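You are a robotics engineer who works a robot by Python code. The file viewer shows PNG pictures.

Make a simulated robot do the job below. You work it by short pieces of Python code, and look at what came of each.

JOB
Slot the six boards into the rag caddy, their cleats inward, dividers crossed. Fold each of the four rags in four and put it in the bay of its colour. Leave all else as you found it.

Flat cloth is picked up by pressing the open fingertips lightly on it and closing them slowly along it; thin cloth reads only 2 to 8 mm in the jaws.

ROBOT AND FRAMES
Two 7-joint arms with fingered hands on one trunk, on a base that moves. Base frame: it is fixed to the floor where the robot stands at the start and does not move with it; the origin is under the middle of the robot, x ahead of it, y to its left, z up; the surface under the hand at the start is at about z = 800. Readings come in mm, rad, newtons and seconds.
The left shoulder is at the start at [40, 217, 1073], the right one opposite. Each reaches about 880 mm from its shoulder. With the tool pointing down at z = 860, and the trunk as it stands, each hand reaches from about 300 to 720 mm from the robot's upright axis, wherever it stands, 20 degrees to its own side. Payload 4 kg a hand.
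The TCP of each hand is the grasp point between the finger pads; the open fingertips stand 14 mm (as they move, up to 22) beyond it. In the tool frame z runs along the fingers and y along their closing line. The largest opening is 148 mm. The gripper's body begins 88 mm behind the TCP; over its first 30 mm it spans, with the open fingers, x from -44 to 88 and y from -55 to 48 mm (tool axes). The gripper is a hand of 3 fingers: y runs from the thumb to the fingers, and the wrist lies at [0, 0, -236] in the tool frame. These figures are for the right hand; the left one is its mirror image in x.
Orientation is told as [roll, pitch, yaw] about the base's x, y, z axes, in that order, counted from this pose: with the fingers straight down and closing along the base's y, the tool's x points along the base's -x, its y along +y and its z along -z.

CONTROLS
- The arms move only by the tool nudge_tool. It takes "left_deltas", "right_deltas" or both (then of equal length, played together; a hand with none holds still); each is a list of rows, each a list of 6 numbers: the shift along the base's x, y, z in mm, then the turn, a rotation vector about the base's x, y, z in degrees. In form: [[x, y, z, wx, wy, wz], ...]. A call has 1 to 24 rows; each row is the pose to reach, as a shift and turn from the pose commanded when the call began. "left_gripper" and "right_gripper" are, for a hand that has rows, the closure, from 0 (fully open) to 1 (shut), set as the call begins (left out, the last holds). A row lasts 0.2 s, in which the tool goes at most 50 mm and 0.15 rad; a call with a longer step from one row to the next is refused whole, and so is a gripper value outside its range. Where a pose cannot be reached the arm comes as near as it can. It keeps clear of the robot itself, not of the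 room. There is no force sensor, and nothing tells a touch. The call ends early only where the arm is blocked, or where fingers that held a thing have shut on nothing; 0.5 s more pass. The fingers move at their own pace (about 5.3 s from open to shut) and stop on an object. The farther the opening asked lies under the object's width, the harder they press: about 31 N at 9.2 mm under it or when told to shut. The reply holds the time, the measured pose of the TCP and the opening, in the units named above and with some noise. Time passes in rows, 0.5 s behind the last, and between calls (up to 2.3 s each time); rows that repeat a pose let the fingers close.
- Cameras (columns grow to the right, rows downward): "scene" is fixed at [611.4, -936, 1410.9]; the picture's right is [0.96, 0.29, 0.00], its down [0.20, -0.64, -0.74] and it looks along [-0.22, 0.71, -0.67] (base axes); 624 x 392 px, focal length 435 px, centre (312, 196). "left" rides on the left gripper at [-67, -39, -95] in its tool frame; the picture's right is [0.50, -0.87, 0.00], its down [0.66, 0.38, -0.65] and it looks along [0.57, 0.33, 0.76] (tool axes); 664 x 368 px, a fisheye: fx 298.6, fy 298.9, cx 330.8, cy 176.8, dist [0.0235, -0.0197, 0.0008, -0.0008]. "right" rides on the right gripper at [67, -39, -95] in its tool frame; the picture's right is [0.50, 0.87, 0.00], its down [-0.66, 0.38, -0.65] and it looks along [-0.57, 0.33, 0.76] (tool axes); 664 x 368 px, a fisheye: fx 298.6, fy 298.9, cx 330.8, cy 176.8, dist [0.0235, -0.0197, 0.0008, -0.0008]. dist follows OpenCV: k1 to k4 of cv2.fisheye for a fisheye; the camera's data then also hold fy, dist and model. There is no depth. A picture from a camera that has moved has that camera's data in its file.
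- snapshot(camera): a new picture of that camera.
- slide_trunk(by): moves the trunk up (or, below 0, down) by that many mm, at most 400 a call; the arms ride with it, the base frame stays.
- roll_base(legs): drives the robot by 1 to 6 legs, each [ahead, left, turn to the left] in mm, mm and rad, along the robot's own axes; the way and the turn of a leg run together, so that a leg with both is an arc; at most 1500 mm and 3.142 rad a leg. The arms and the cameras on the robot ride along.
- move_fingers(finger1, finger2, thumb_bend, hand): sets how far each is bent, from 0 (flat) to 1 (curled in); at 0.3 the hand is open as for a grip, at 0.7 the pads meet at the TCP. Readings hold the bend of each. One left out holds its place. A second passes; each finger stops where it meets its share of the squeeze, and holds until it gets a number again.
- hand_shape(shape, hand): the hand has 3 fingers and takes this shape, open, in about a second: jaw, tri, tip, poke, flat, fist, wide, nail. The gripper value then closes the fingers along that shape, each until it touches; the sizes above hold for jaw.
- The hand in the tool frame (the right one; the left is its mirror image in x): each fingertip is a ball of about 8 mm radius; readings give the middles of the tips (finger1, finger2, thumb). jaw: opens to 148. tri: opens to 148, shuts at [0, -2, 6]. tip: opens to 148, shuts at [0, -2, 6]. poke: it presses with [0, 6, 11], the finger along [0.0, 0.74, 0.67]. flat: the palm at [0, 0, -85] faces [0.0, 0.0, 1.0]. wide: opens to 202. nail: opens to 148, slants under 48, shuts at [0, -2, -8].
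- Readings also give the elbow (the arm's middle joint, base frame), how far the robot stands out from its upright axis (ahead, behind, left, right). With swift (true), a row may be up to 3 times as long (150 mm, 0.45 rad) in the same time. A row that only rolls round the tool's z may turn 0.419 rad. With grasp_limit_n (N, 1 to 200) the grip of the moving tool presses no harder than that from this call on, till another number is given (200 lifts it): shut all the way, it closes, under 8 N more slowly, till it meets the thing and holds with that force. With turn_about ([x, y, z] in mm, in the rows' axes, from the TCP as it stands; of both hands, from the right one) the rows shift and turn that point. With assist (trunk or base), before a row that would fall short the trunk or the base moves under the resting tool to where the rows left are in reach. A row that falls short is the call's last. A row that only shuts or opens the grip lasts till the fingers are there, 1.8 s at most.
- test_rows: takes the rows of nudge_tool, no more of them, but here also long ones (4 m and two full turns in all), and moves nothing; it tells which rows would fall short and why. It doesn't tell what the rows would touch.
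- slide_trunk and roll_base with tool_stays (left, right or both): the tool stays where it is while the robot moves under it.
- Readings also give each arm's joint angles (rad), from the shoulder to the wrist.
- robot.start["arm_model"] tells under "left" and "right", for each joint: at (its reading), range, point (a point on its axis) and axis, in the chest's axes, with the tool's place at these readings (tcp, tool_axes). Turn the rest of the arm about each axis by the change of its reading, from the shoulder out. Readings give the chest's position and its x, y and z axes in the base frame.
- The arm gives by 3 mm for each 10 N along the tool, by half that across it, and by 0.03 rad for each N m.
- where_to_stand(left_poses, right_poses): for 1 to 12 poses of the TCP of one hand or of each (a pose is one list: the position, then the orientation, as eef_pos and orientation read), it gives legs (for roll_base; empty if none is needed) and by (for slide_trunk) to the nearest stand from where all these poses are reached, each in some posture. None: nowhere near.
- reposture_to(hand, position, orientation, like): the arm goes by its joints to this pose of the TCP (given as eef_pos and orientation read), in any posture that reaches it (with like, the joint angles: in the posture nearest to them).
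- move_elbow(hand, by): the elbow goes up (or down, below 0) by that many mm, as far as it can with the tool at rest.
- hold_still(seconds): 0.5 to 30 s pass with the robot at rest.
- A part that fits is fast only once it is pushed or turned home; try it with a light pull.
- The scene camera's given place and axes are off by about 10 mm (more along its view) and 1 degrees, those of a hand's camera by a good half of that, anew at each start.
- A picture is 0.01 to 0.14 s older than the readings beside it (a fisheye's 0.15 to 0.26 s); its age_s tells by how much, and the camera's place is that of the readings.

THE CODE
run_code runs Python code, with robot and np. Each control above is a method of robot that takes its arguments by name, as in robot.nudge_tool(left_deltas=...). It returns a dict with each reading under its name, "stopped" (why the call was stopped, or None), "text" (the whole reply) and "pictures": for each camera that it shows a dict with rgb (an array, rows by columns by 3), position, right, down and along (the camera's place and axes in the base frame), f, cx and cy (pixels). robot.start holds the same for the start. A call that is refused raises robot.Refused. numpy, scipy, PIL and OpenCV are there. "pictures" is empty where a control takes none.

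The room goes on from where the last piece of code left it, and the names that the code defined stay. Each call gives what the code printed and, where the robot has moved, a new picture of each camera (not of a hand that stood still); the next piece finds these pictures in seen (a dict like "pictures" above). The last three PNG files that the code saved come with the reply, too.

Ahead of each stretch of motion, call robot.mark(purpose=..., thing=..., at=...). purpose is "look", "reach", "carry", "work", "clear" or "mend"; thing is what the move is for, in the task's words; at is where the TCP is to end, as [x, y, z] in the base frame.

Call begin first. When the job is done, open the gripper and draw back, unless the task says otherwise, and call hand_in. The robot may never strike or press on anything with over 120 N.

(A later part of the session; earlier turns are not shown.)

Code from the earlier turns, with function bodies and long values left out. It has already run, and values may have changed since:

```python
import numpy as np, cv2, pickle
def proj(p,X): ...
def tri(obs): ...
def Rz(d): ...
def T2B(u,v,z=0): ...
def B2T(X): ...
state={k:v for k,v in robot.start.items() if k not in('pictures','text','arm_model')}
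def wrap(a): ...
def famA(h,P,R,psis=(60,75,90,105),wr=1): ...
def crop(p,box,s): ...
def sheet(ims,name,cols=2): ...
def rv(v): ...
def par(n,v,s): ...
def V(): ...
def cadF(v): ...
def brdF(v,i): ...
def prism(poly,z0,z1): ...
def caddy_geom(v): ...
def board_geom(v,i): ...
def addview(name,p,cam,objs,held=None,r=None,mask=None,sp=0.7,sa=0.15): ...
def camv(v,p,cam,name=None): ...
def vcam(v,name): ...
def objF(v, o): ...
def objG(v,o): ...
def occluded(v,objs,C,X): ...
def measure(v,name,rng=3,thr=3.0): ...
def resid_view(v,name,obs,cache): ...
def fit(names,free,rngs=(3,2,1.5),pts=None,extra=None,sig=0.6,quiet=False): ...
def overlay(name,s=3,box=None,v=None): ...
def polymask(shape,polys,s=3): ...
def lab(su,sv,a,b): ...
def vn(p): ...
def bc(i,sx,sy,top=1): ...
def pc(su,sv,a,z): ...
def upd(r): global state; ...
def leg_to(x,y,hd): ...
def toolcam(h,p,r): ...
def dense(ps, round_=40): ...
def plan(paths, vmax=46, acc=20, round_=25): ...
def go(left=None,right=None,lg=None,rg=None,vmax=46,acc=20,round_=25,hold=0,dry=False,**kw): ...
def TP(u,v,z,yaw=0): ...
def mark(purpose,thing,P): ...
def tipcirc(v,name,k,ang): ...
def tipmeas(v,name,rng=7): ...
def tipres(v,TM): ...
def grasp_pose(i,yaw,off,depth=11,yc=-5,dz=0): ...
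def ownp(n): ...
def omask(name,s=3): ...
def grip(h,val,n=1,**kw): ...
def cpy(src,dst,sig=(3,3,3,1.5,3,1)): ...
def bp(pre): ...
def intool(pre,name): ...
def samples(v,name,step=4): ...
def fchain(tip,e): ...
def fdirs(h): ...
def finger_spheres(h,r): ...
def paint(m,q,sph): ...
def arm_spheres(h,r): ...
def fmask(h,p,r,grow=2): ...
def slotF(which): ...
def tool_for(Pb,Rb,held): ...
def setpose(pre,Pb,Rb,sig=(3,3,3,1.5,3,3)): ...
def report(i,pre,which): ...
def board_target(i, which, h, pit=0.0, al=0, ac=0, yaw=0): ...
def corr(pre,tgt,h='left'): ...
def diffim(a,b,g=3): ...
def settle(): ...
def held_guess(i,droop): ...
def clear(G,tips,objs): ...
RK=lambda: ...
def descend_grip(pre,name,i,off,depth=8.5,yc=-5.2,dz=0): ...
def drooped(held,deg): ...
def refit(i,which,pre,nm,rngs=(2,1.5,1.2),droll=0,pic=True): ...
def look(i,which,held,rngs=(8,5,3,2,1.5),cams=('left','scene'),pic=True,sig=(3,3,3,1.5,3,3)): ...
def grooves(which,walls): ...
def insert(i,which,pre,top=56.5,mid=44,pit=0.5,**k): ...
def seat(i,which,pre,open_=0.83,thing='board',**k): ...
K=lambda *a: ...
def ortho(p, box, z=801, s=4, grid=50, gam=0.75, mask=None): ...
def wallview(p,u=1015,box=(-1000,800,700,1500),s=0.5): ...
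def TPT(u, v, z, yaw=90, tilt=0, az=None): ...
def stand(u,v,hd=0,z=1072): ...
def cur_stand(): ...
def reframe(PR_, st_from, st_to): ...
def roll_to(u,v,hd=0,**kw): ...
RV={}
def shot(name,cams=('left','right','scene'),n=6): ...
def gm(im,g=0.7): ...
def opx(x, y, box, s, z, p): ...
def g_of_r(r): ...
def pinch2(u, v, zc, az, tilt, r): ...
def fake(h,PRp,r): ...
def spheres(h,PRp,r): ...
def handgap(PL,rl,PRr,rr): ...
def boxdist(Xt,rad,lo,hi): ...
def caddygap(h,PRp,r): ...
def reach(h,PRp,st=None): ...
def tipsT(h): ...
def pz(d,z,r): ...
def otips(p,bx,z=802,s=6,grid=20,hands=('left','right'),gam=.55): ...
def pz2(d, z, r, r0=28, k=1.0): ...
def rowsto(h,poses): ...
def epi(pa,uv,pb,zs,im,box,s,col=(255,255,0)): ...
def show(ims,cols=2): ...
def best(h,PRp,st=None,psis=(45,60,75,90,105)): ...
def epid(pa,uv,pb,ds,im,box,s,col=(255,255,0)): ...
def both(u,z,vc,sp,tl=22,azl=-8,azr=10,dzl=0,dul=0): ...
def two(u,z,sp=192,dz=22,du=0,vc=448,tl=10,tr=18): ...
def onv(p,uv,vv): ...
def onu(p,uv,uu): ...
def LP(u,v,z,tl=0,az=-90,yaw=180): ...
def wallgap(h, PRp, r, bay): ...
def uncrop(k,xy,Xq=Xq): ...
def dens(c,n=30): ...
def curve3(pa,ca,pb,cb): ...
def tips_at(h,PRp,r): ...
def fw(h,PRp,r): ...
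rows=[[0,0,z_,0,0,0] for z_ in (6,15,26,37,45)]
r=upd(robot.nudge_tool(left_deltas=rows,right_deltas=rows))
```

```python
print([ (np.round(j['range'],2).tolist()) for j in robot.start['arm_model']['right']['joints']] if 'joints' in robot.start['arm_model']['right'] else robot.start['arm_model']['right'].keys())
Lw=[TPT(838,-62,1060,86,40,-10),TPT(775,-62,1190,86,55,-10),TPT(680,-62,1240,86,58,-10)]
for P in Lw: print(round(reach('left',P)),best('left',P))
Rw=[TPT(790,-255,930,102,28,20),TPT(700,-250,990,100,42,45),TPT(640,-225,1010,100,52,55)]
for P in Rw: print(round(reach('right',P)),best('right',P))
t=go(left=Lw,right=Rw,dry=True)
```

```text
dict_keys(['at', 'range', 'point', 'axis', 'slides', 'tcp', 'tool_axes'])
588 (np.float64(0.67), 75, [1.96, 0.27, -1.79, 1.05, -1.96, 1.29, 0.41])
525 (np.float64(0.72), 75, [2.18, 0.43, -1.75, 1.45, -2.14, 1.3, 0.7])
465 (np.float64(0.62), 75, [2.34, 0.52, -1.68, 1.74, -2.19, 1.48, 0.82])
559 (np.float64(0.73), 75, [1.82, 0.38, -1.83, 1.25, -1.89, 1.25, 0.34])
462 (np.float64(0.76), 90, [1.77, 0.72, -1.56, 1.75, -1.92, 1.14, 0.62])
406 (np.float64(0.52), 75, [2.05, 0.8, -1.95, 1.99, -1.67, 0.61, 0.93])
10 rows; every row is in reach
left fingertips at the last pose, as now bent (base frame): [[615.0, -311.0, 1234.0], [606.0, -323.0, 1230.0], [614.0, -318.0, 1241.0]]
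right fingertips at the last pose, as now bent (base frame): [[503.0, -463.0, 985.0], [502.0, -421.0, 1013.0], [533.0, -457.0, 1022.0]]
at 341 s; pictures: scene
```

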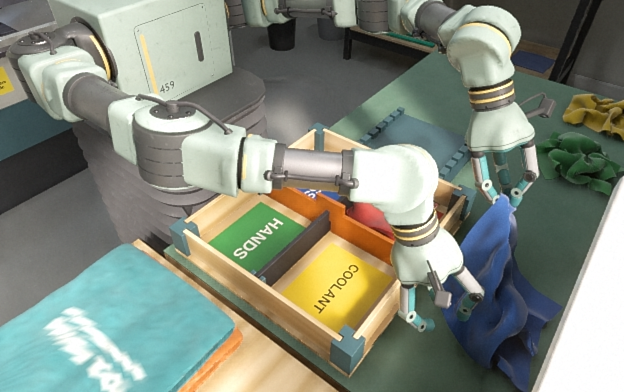

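```python
Lw=[TPT(838,-62,1060,86,40,-10),TPT(790,-62,1195,86,55,-10),TPT(715,-55,1250,86,58,-10)]
Rw=[TPT(800,-260,925,102,28,20),TPT(730,-262,985,100,42,40),TPT(670,-240,1010,100,52,52)]
mark('carry','blue rag',Lw[-1][0])
go(left=Lw,right=Rw,vmax=34,acc=8,round_=50)
upd(robot.hold_still(seconds=1.0)); shot('g7',n=4)
show([gm(crop(RV['g7l'],(0,0,664,368),2),0.6),gm(crop(RV['g7r'],(0,0,664,368),2),0.6)],1)
show([gm(crop(RV['g7s'],(340,40,600,340),4),0.6)],1)
```

```text
left rows 14 T [ 715.2  -54.9 1250.1] err [0.2 0.  0.1] [0.42, -0.05, 0.08] gap 0.0 q [2.19, 0.5, -1.48, 1.6, -2.33, 1.62, 0.6]
right rows 14 T [ 670.3 -239.4 1010.5] err [0.5 0.4 0.5] [-0.42, -0.04, 0.0] gap 41.0 q [1.66, 0.81, -1.4, 1.91, -1.93, 1.04, 0.72]
at 347 s; pictures: scene, right, left, v071.png, v072.png
```

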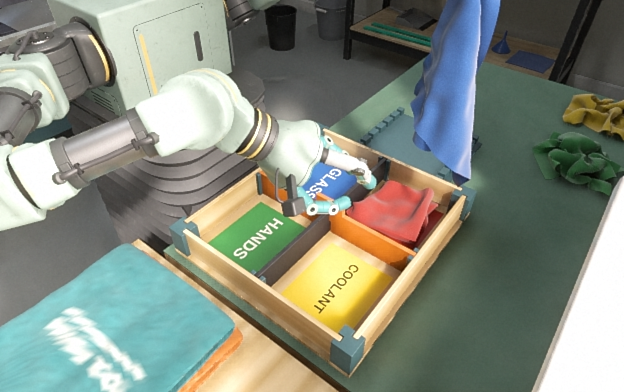

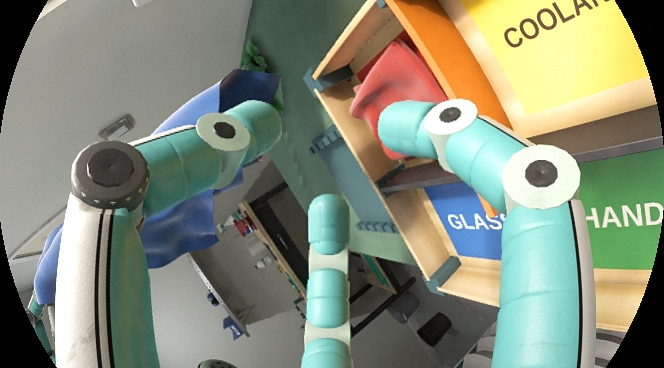

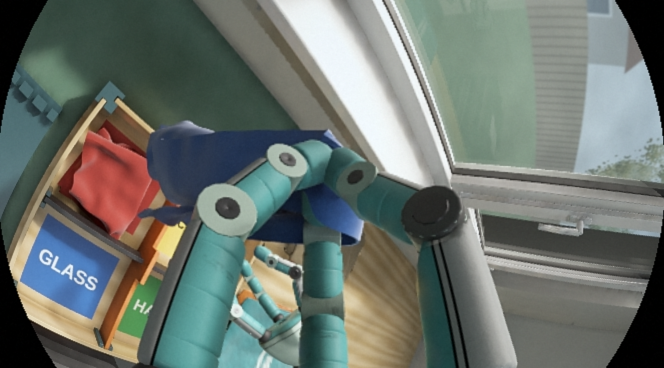

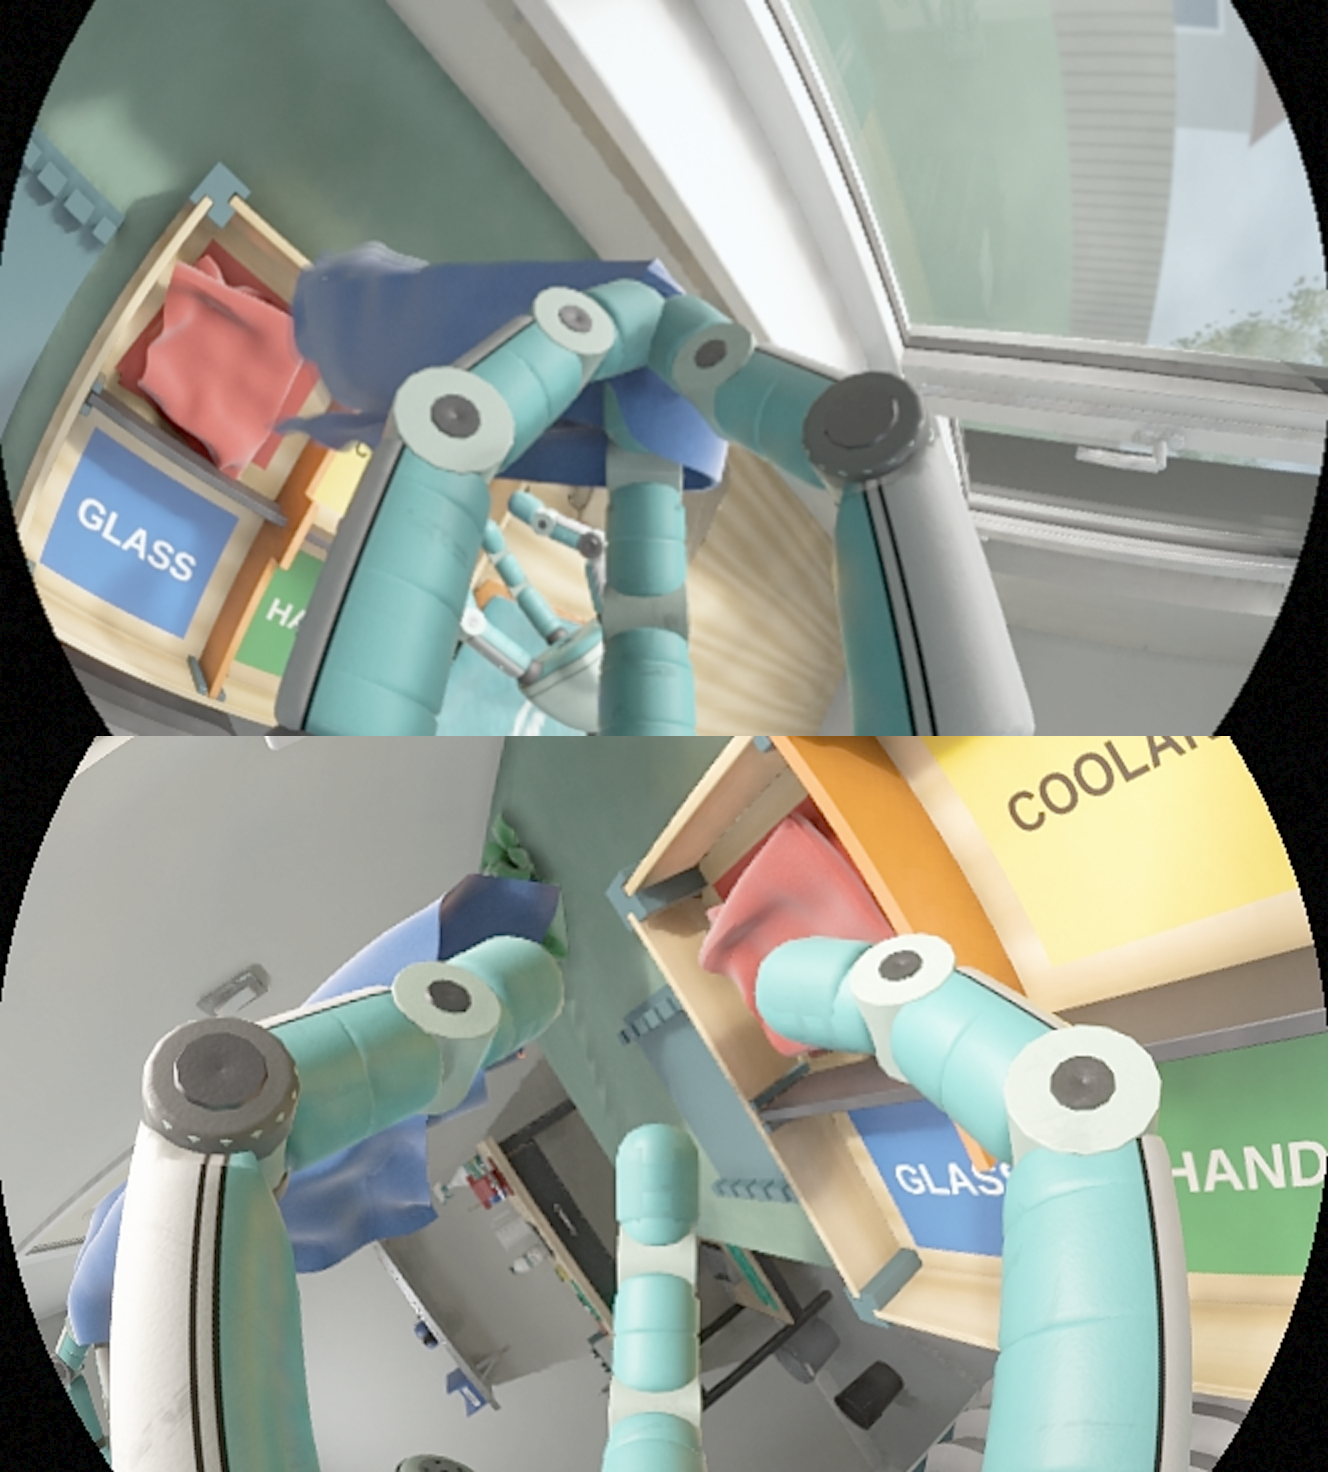

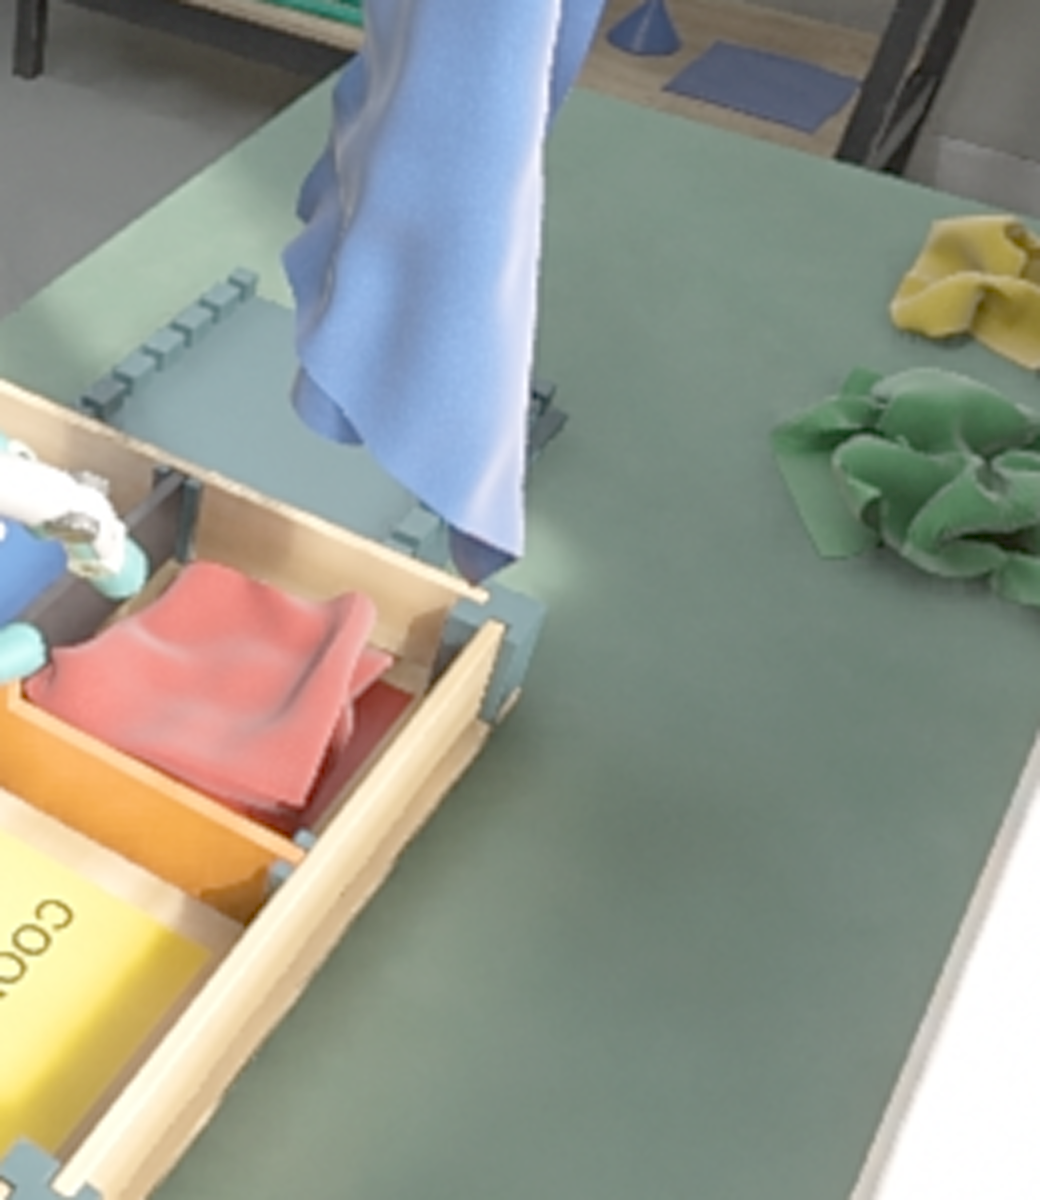

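```python
def upright(p,XT,half=(130,220),s=2.2,gam=.6):
    # view on a vertical plane through XT (table frame), facing the camera
    X=T2B(*XT); d=X-p['position']; d[2]=0; d/=np.linalg.norm(d); rt=np.cross(d,[0,0,1.])
    a=np.arange(-half[0],half[0],1/s); b=np.arange(half[1],-half[1],-1/s); A,Bz=np.meshgrid(a,b)
    P=X+A.ravel()[:,None]*rt+Bz.ravel()[:,None]*np.array([0,0,1.])
    uv=proj(p,P).astype(np.float32); im=gm(cv2.remap(p['rgb'],uv[:,0].reshape(A.shape),uv[:,1].reshape(A.shape),cv2.INTER_CUBIC),gam).copy()
    for z in range(int(np.ceil((XT[2]-half[1])/50))*50,int(XT[2]+half[1]),50): cv2.putText(im,'-'+str(z),(0,int((XT[2]+half[1]-z)*s)+4),0,0.45,(255,255,0),1,cv2.LINE_AA)
    def back(xy): return (p,proj(p,(X+(xy[0]/s-half[0])*rt+(half[1]-xy[1]/s)*np.array([0,0,1.]))[None])[0])
    return im,back
shot('g8',n=1); shot('g9',n=1)
ims=[upright(RV[k],(715,-60,1070))[0] for k in ('g7r','g8r','g9r','g7s','g8s','g9s')]
show(ims,3)
show([gm(crop(RV['g8l'],(100,90,380,270),5),0.6),gm(crop(RV['g9l'],(100,90,380,270),5),0.6)],1)
```

```text
scaled 0.981
at 347 s; pictures: v073.png, v074.png
```

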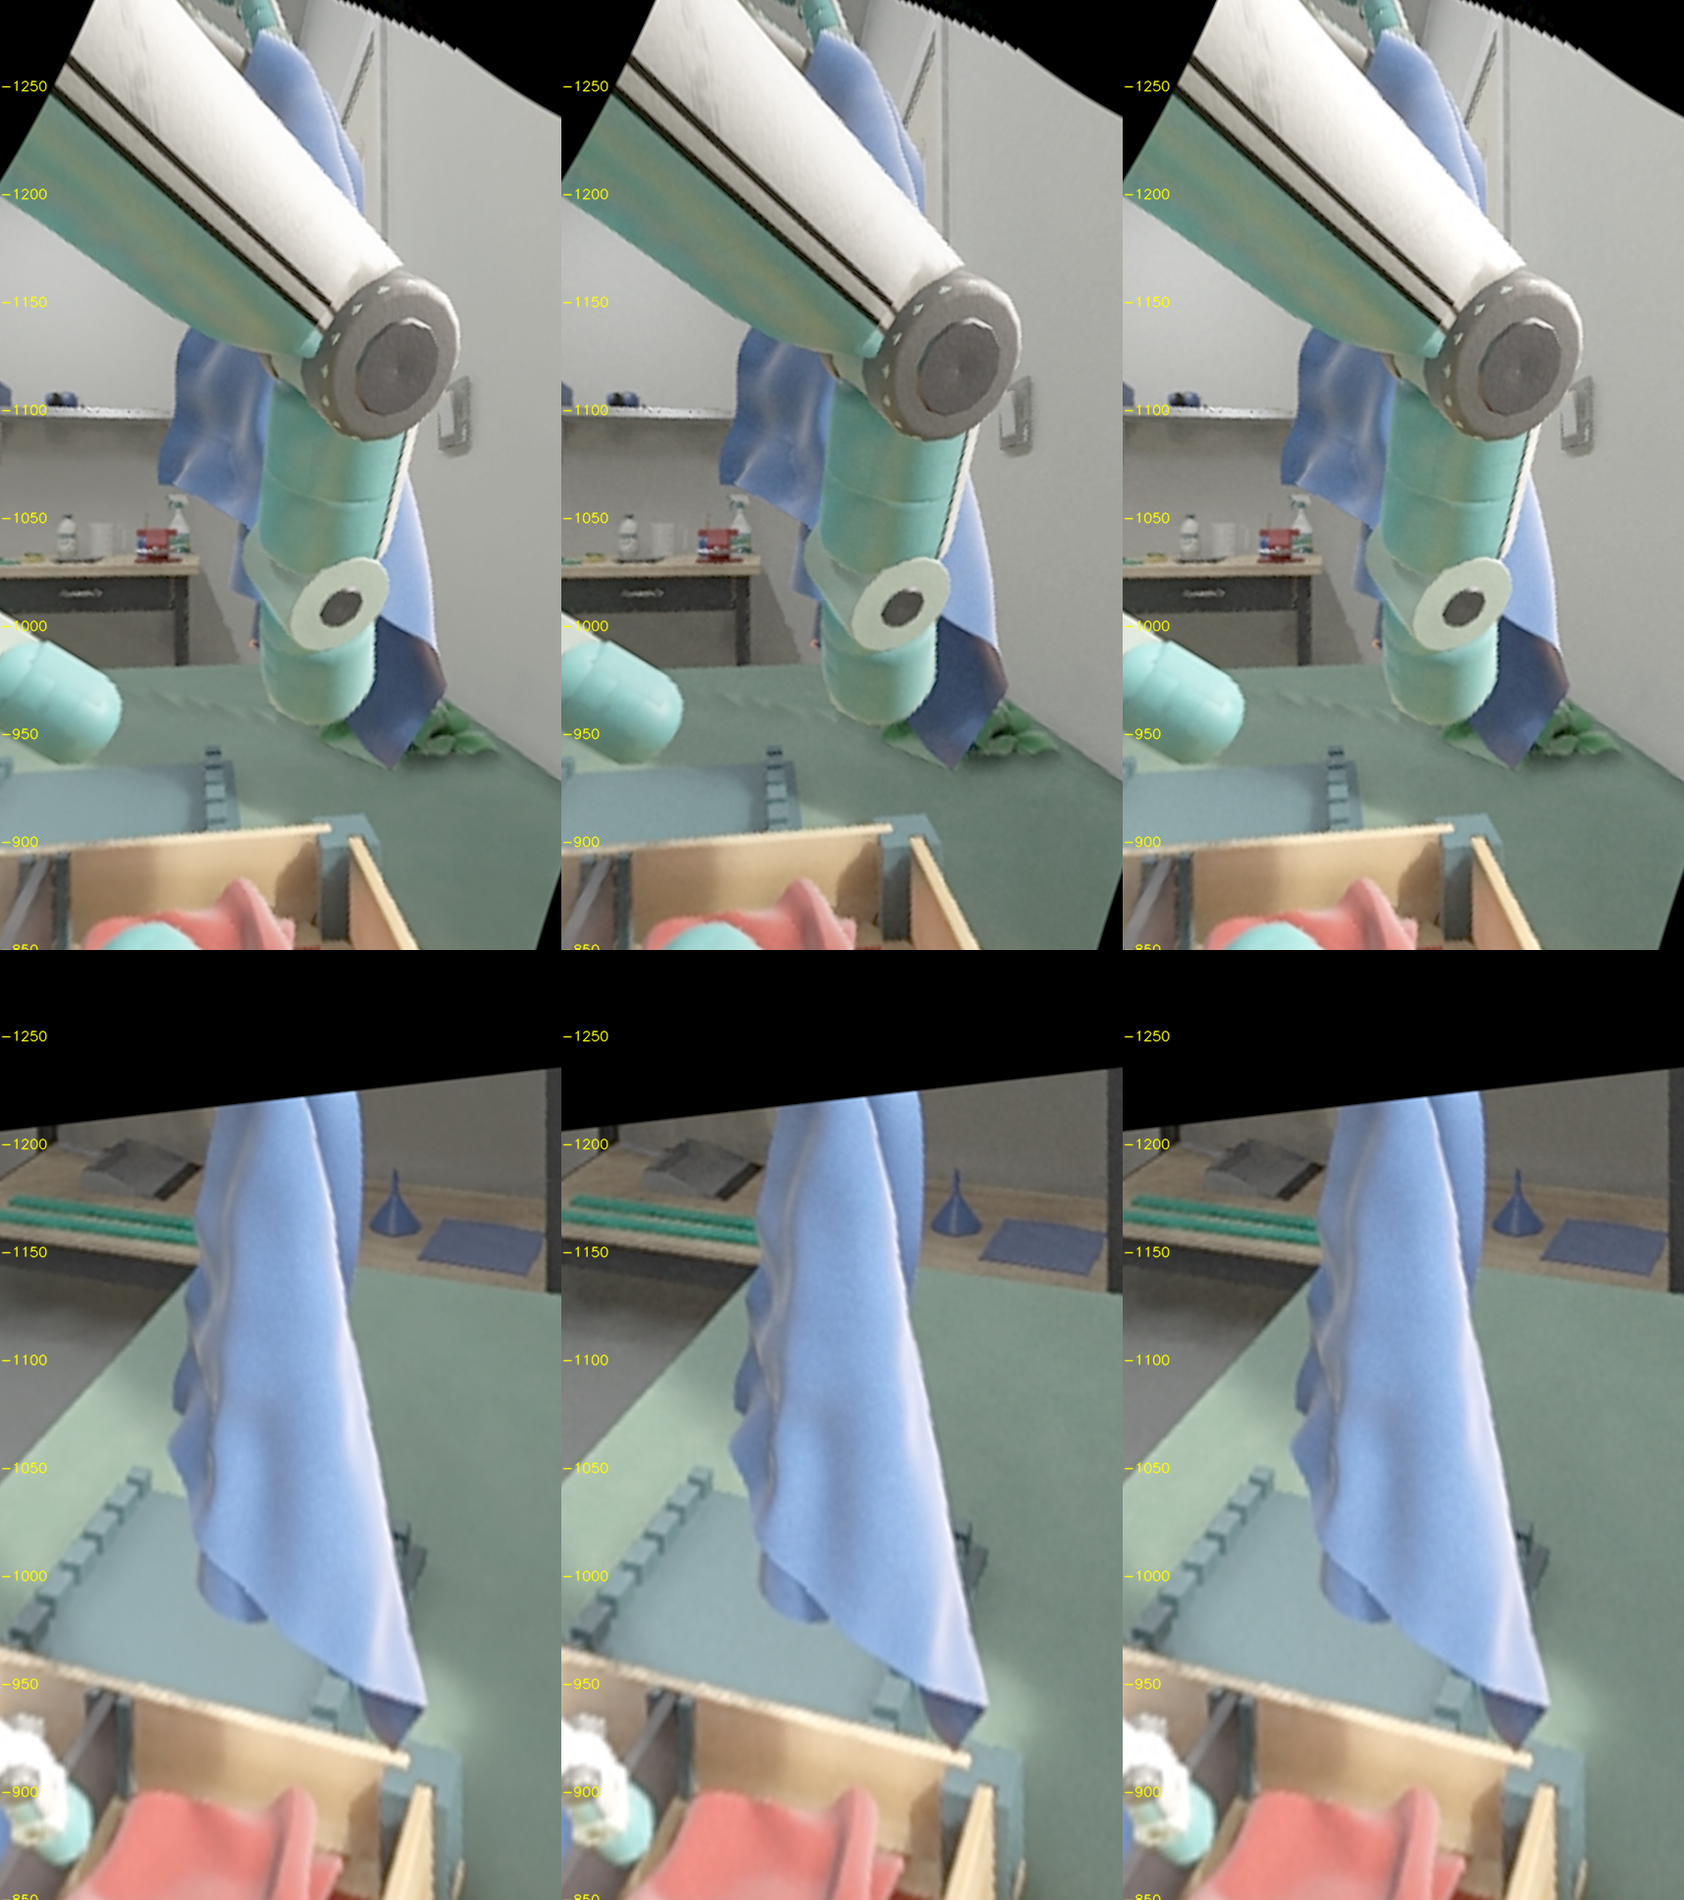

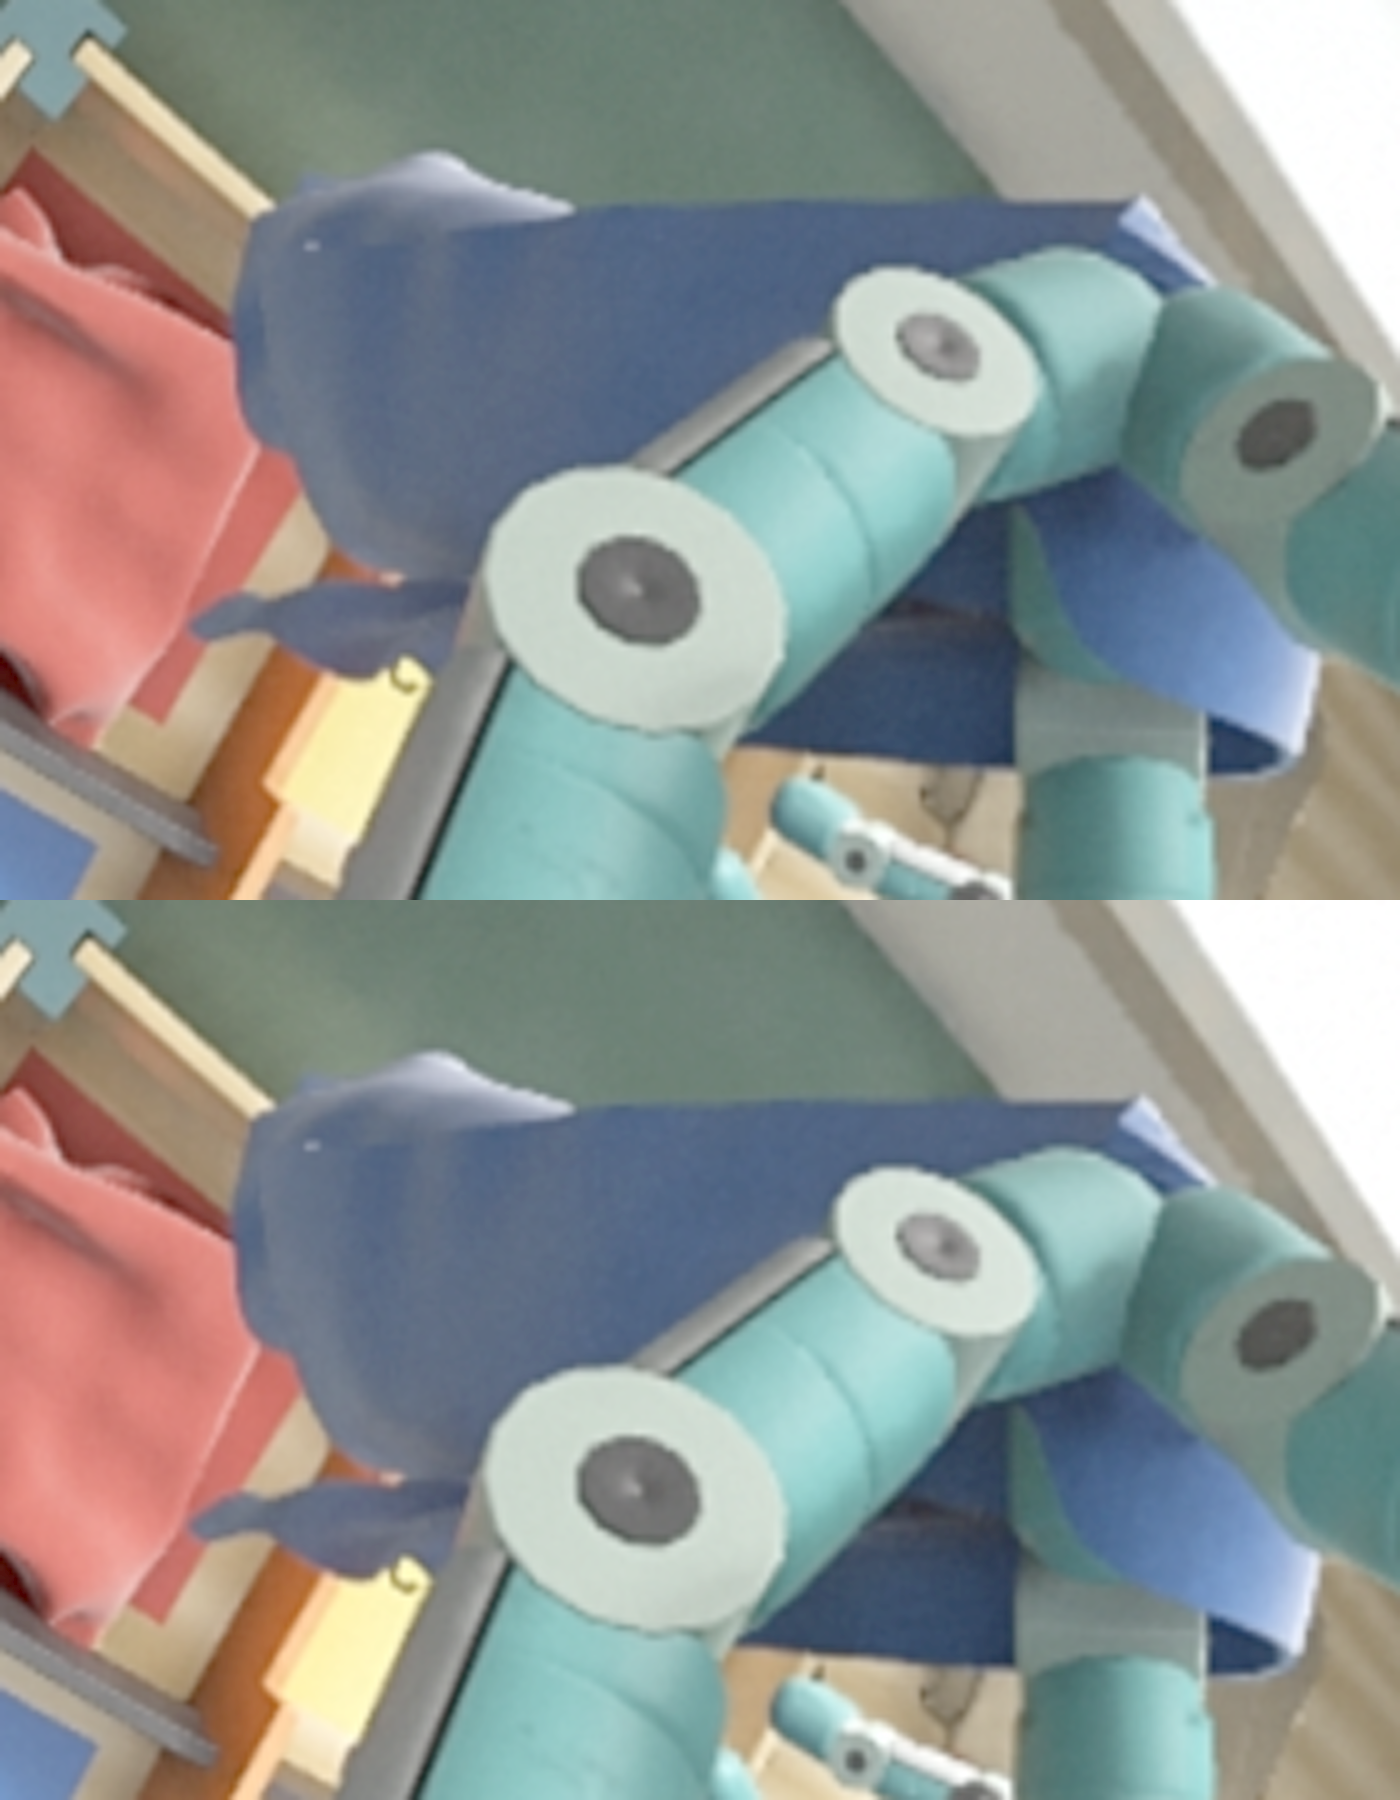

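```python
shot('g8',n=10)
_,br=upright(RV['g8r'],(715,-60,1070)); _,bs=upright(RV['g8s'],(715,-60,1070)); k=0.981
oR=br((160/k,484/k)); oS=bs((168/k,(1448-950)/k)); oL=(RV['g8l'],(100+190/5,90+630/5))
for o in ([oR,oS,oL],[oR,oL],[oR,oS],[oS,oL]):
    X,e=tri(o); print(B2T(X),e)
X,e=tri([br((392/k,768/k)),bs((395/k,(1752-950)/k))]); print('bottom tip',B2T(X),e)
a,_=upright(RV['g8r'],(690,-60,1070),(70,90),5); b,_=upright(RV['g8s'],(690,-60,1070),(70,90),5)
show([a,b,gm(crop(RV['g8l'],(125,170,215,240),9),0.5)],3)
```

```text
[ 660.   -63.5 1058.5] [7.3, 4.2, 4.0]
[ 659.4  -57.5 1065.5] [0.6, 0.6]
[ 664.1  -79.9 1062.6] [3.8, 2.0]
[ 658.7  -62.3 1050.3] [0.4, 0.6]
bottom tip [769.  -58.1 930.5] [0.1, 0.1]
scaled 0.782
at 347 s; pictures: v075.png
```

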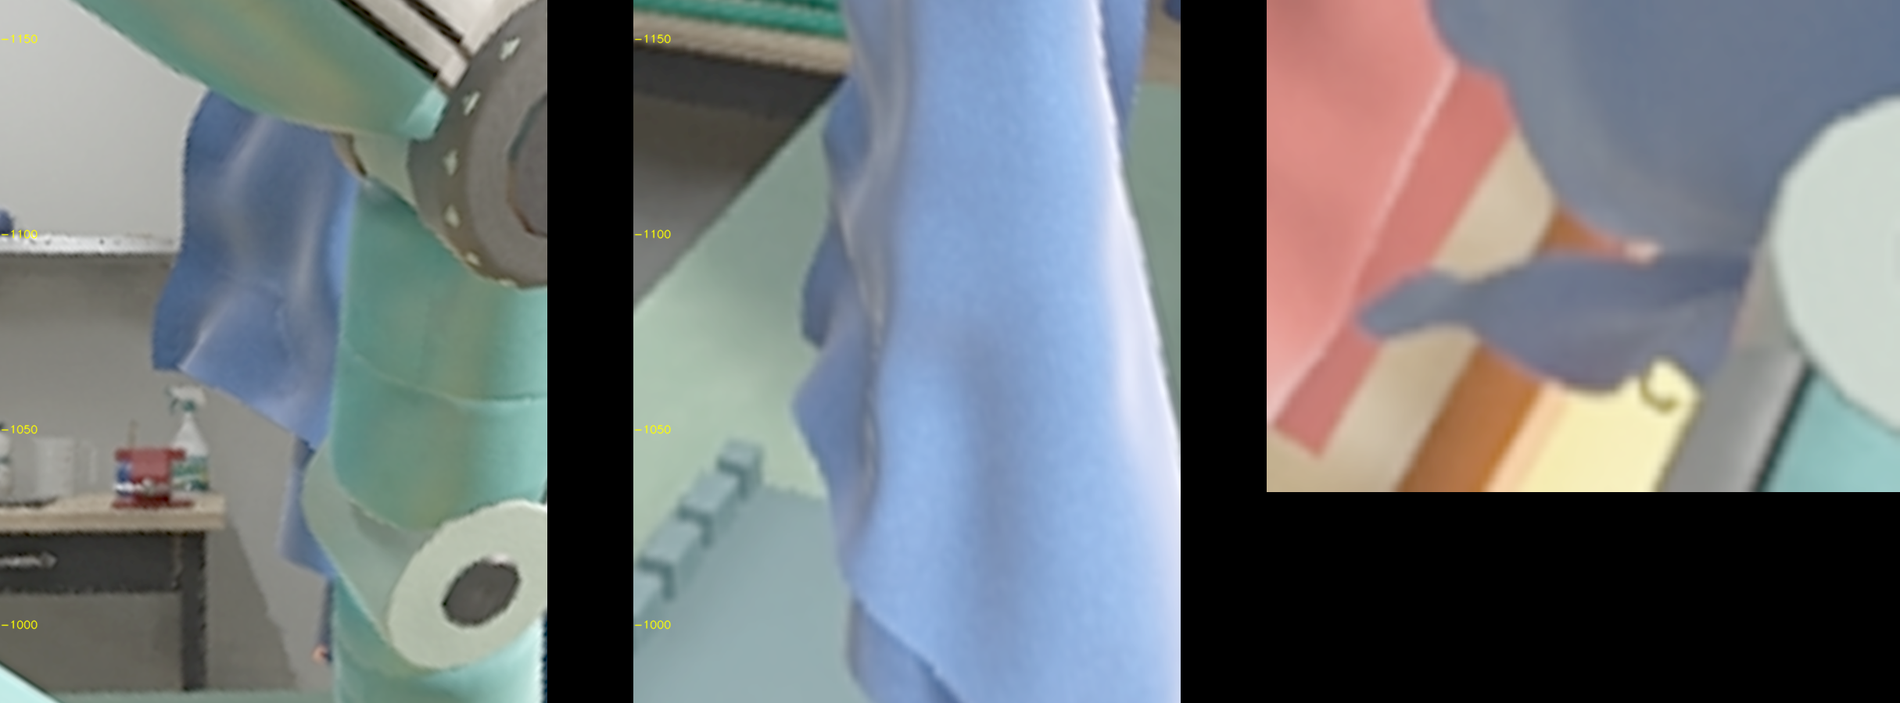

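```python
def cmask(p,col):
    hsv=cv2.cvtColor(p['rgb'],cv2.COLOR_RGB2HSV).astype(int); H,S,Vv=hsv[...,0],hsv[...,1],hsv[...,2]
    if col=='blue': return (H>100)&(H<130)&(S>45)
def slices(names,zs,bx,s=4):
    out=[]
    for z in zs:
        ims=[ortho(RV[n],bx,z=z,s=s,grid=20,gam=.6) for n in names]
        for im in ims: cv2.putText(im,'z%d'%z,(60,40),0,0.8,(255,255,0),2)
        out+=ims
    return out
show(slices(['g8l','g8r','g8s'],[1050,1065,1085],(630,770,-130,10)),3)
for n in ('g8l','g8r','g8s'): print(B2T(RV[n]['position']))
for az in (-20,0,15):
  for tl in (65,78):
    P=TPT(676,-68,1078,az,tl,az); print(az,tl,round(reach('right',P)),best('right',P))
```

```text
[ 670.6   29.7 1329.4]
[ 677.4 -337.8 1049.2]
[ 912.2 -643.1 1409.2]
-20 65 518 (np.float64(0.16), 45, [2.2, -0.24, -1.96, 1.48, -2.57, 1.95, 2.96])
-20 78 504 None
0 65 459 (np.float64(0.3), 45, [2.26, -0.06, -1.99, 1.77, -2.57, 1.57, 3.11])
0 78 437 None
15 65 430 (np.float64(0.26), 45, [2.29, 0.07, -2.06, 1.9, -2.6, 1.23, -3.1])
15 78 405 None
at 347 s; pictures: v076.png
```

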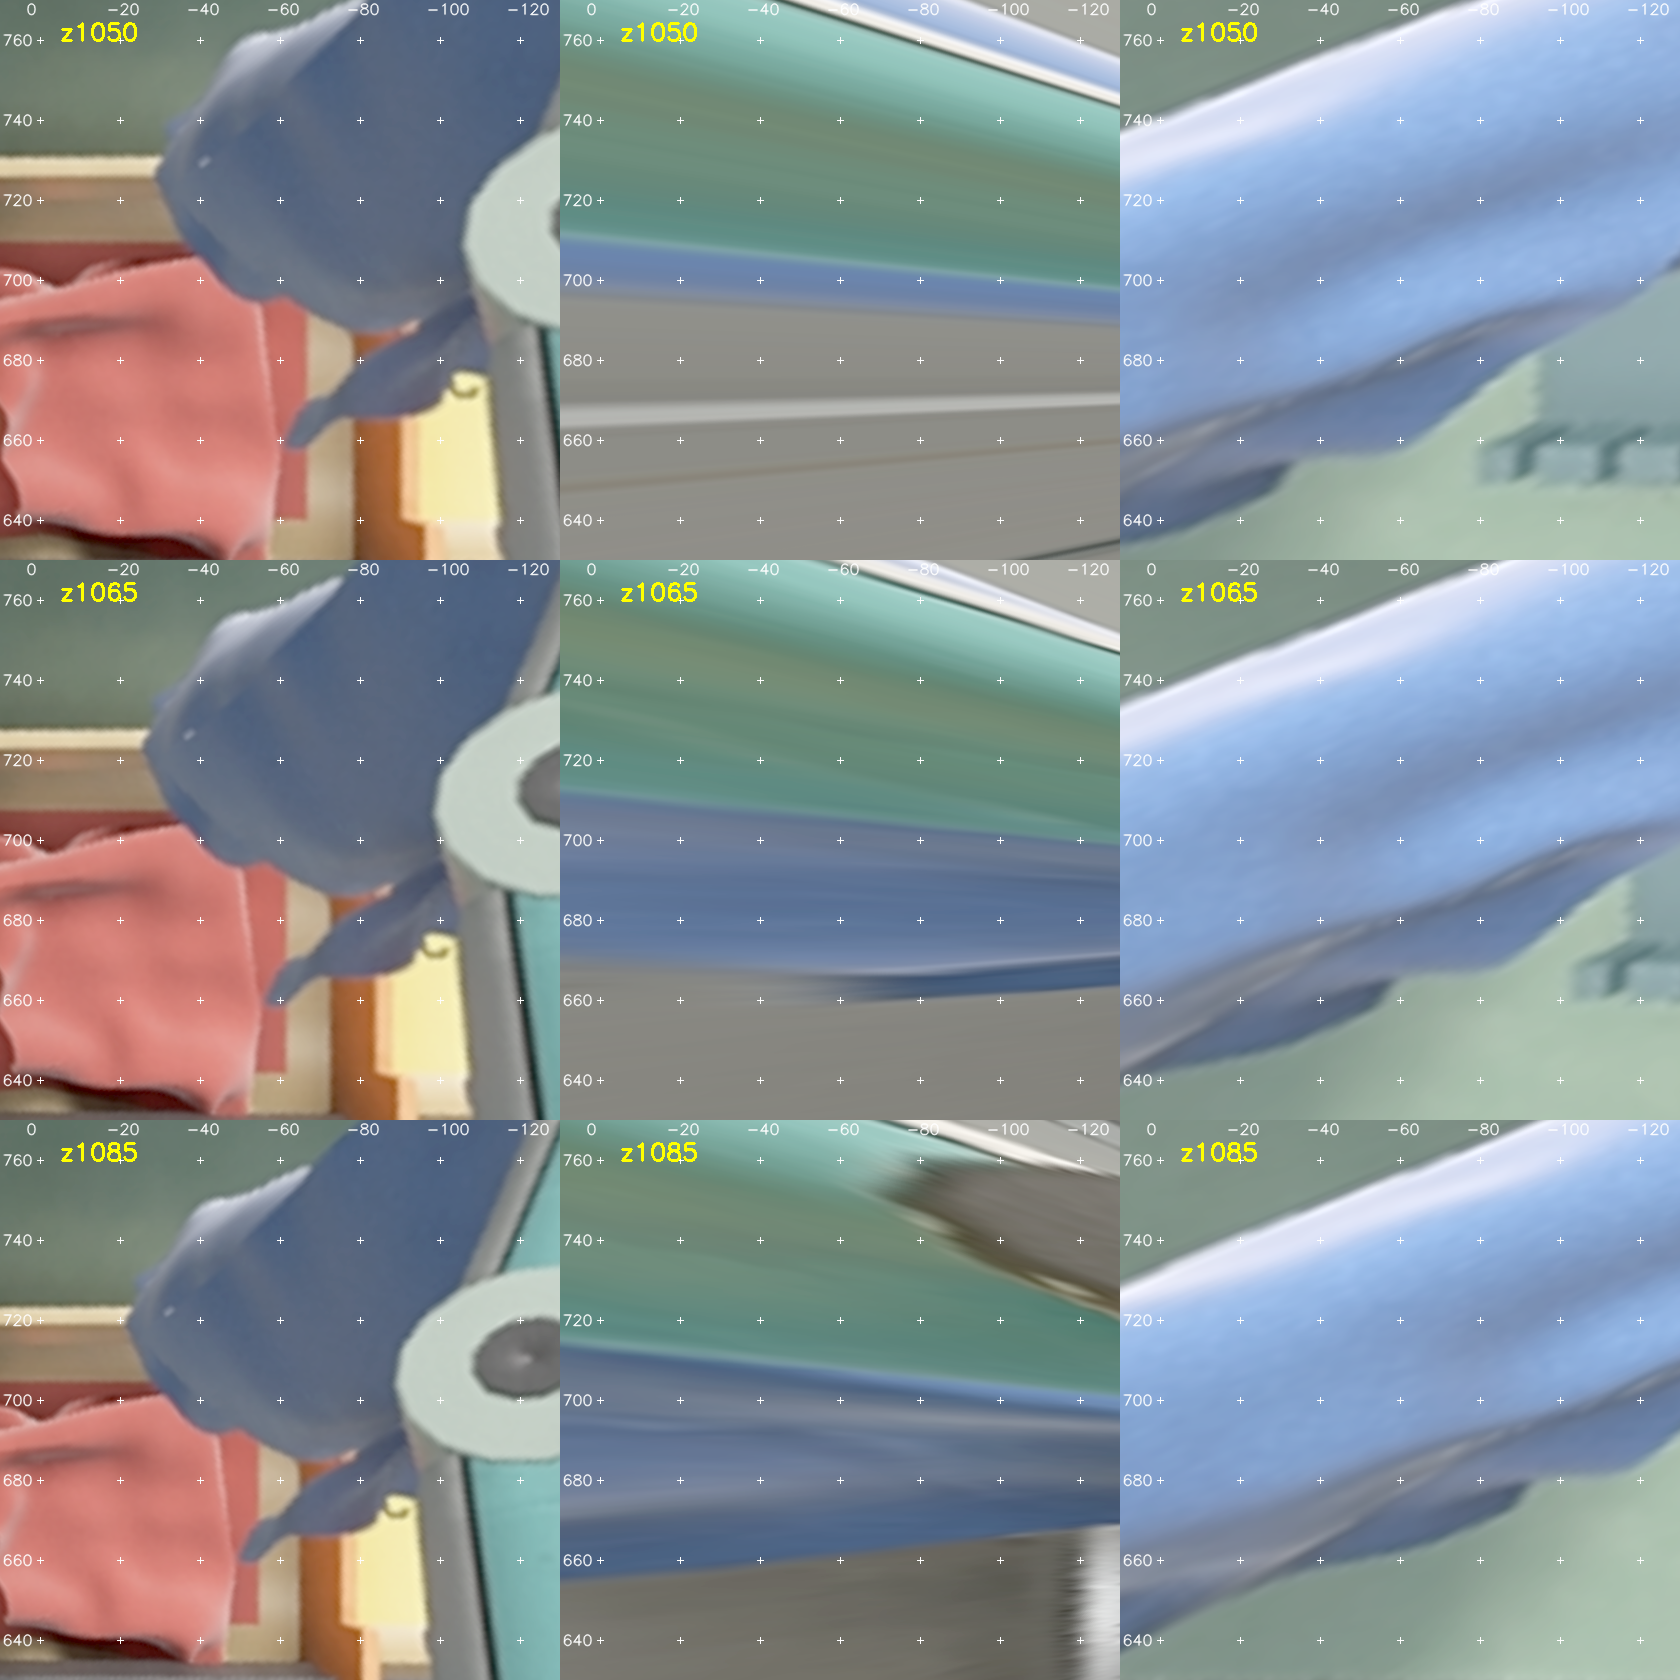

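```python
print(np.round(robot.start['arm_model']['right']['range'],2).tolist())
C0=np.array([660,-57,1065.])-np.array([715,-55,1250.])
for a in (45,60,75):
  for (uL,vL) in ((700,40),(660,80),(700,100)):
    L=TPT(uL,vL,1250,86+a,58,-10+a); c=np.array([uL,vL,1250])+Rz(a)@(C0+np.array([8,-20,16]))
    s=[]
    for mis in (10,30):
        az=-72+a+mis; Rr=TPT(*c,az,68,az); b=best('right',Rr); s.append((az,None if b is None else (float(b[0]),b[2]),round(handgap(L,8,Rr,32))))
    b=best('left',L); print(a,uL,vL,'L',round(reach('left',L)),None if b is None else (float(b[0]),b[2])); print('     c',c.round(),s)
```

```text
[[-1.15, 2.97], [-0.4, 2.57], [-2.57, 2.57], [0.03, 2.51], [-2.86, 2.86], [-2.86, 2.86], [-3.0, 3.0]]
45 700 40 L 523 (0.41, [2.55, 0.25, -2.16, 1.46, -2.19, 1.79, 1.11])
     c [ 682.   -9. 1081.] [(-17, (0.02, [2.16, -0.38, -1.95, 1.29, -2.61, 1.92, 2.9]), 80), (3, (0.22, [2.21, -0.18, -1.97, 1.62, -2.61, 1.55, 3.08]), 86)]
45 660 80 L 484 (0.42, [2.51, 0.44, -1.96, 1.66, -2.45, 2.06, 1.0])
     c [ 642.   31. 1081.] [(-17, None, 80), (3, (0.12, [2.22, -0.29, -1.9, 1.6, -2.61, 1.67, 3.05]), 86)]
45 700 100 L 511 (0.46, [2.48, 0.43, -2.02, 1.52, -2.4, 1.92, 0.98])
     c [ 682.   51. 1081.] [(-17, None, 80), (3, (0.06, [2.18, -0.34, -1.94, 1.39, -2.56, 1.54, 3.0]), 86)]
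60 700 40 L 562 (0.45, [2.45, 0.13, -2.11, 1.23, -2.38, 2.13, 1.0])
     c [ 696.  -12. 1081.] [(-2, (0.18, [2.19, -0.23, -1.98, 1.52, -2.59, 1.61, 3.03]), 80), (18, (0.23, [2.23, -0.04, -2.04, 1.73, -2.63, 1.18, -3.11]), 86)]
60 660 80 L 519 (0.41, [2.56, 0.26, -2.16, 1.48, -2.33, 2.12, 1.09])
     c [ 656.   28. 1081.] [(-2, (0.08, [2.2, -0.33, -1.91, 1.49, -2.6, 1.73, 3.01]), 80), (18, (0.23, [2.24, -0.14, -1.96, 1.74, -2.63, 1.32, -3.13]), 86)]
60 700 100 L 546 (0.35, [2.51, 0.24, -2.21, 1.33, -2.3, 2.0, 1.06])
     c [ 696.   48. 1081.] [(-2, (0.05, [2.01, -0.35, -1.78, 1.27, -2.81, 1.79, 2.76]), 80), (18, (0.21, [2.19, -0.19, -2.0, 1.54, -2.56, 1.19, 3.1]), 86)]
75 700 40 L 606 (0.21, [2.34, -0.01, -2.11, 0.91, -2.66, 2.48, 0.77])
     c [ 709.  -11. 1081.] [(13, (0.26, [2.21, -0.09, -2.03, 1.64, -2.6, 1.26, 3.13]), 80), (33, (0.2, [2.07, 0.14, -1.91, 1.72, -2.66, 0.93, 2.95]), 86)]
75 660 80 L 561 (0.27, [2.46, 0.15, -2.14, 1.24, -2.59, 2.48, 0.9])
     c [ 669.   29. 1081.] [(13, (0.22, [2.22, -0.18, -1.96, 1.65, -2.61, 1.39, 3.11]), 80), (33, (0.19, [2.24, -0.02, -2.05, 1.76, -2.67, 0.91, -3.04]), 86)]
75 700 100 L 588 (0.33, [2.39, 0.12, -2.19, 1.05, -2.53, 2.33, 0.88])
     c [ 709.   49. 1081.] [(13, (0.16, [2.17, -0.24, -2.0, 1.44, -2.54, 1.26, 3.05]), 80), (33, (0.29, [2.19, -0.08, -2.07, 1.56, -2.57, 0.79, -3.12]), 86)]
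at 347 s; pictures: none, as the robot has not moved
```

```python
a=60; Lt=TPT(700,25,1250,86+a,58,-10+a); c=np.array([700,25,1250])+Rz(a)@(C0+np.array([8,-20,16])); print(c)
def RA(c,az=10,tl=65,roll=35,back=0):
    P,R=TPT(*c,az+90-roll,tl,az); return (P-R[:,2]*back,R)
Lw=[TPT(708,-15,1250,86+a/2,58,-10+a/2),Lt]; Rw=[TPT(615,-150,1075,85,58,32),RA(c,back=75)]
print(best('right',Rw[-1]),best('right',RA(c)),handgap(Lt,8,RA(c),32))
t=go(left=Lw,right=Rw,dry=True)
if 'every row' in t:
    mark('reach','blue rag',RA(c)[0])
    go(left=Lw,right=Rw,rg=g_of_r(30),vmax=26,acc=6,round_=50)
    upd(robot.hold_still(seconds=1.0)); shot('h1',n=6)
    show([gm(crop(RV['h1l'],(0,0,664,368),2),0.6),gm(crop(RV['h1r'],(0,0,664,368),2),0.6)],1)
    show([upright(RV[k],(700,0,1070))[0] for k in ('h1r','h1s')],2)
```

```text
[ 695.6  -26.7 1081. ]
(np.float64(0.35), 45, [2.34, -0.02, -1.9, 1.88, -2.51, 1.48, 2.13]) (np.float64(0.33), 45, [2.24, -0.07, -2.01, 1.68, -2.53, 1.32, 2.13]) 81.07843357674244
9 rows; every row is in reach
left fingertips at the last pose, as now bent (base frame): [[660.0, -232.0, 1244.0], [664.0, -246.0, 1240.0], [664.0, -237.0, 1251.0]]
right fingertips at the last pose, as now bent (base frame): [[560.0, -284.0, 1087.0], [580.0, -246.0, 1113.0], [579.0, -292.0, 1131.0]]
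left rows 17 T [ 700.1   24.7 1250.2] err [-0.1 -0.3  0.2] [-0.05, -0.17, -0.13] gap 0.0 q [2.43, 0.12, -2.03, 1.22, -2.5, 2.23, 0.95]
right rows 17 T [ 628.8  -38.  1112.6] err [ 0.4  0.4 -0.1] [0.02, 0.12, 0.01] gap 44.4 q [2.22, 0.01, -1.75, 1.88, -2.66, 1.7, 1.94]
at 357 s; pictures: scene, right, left, v077.png, v078.png
```

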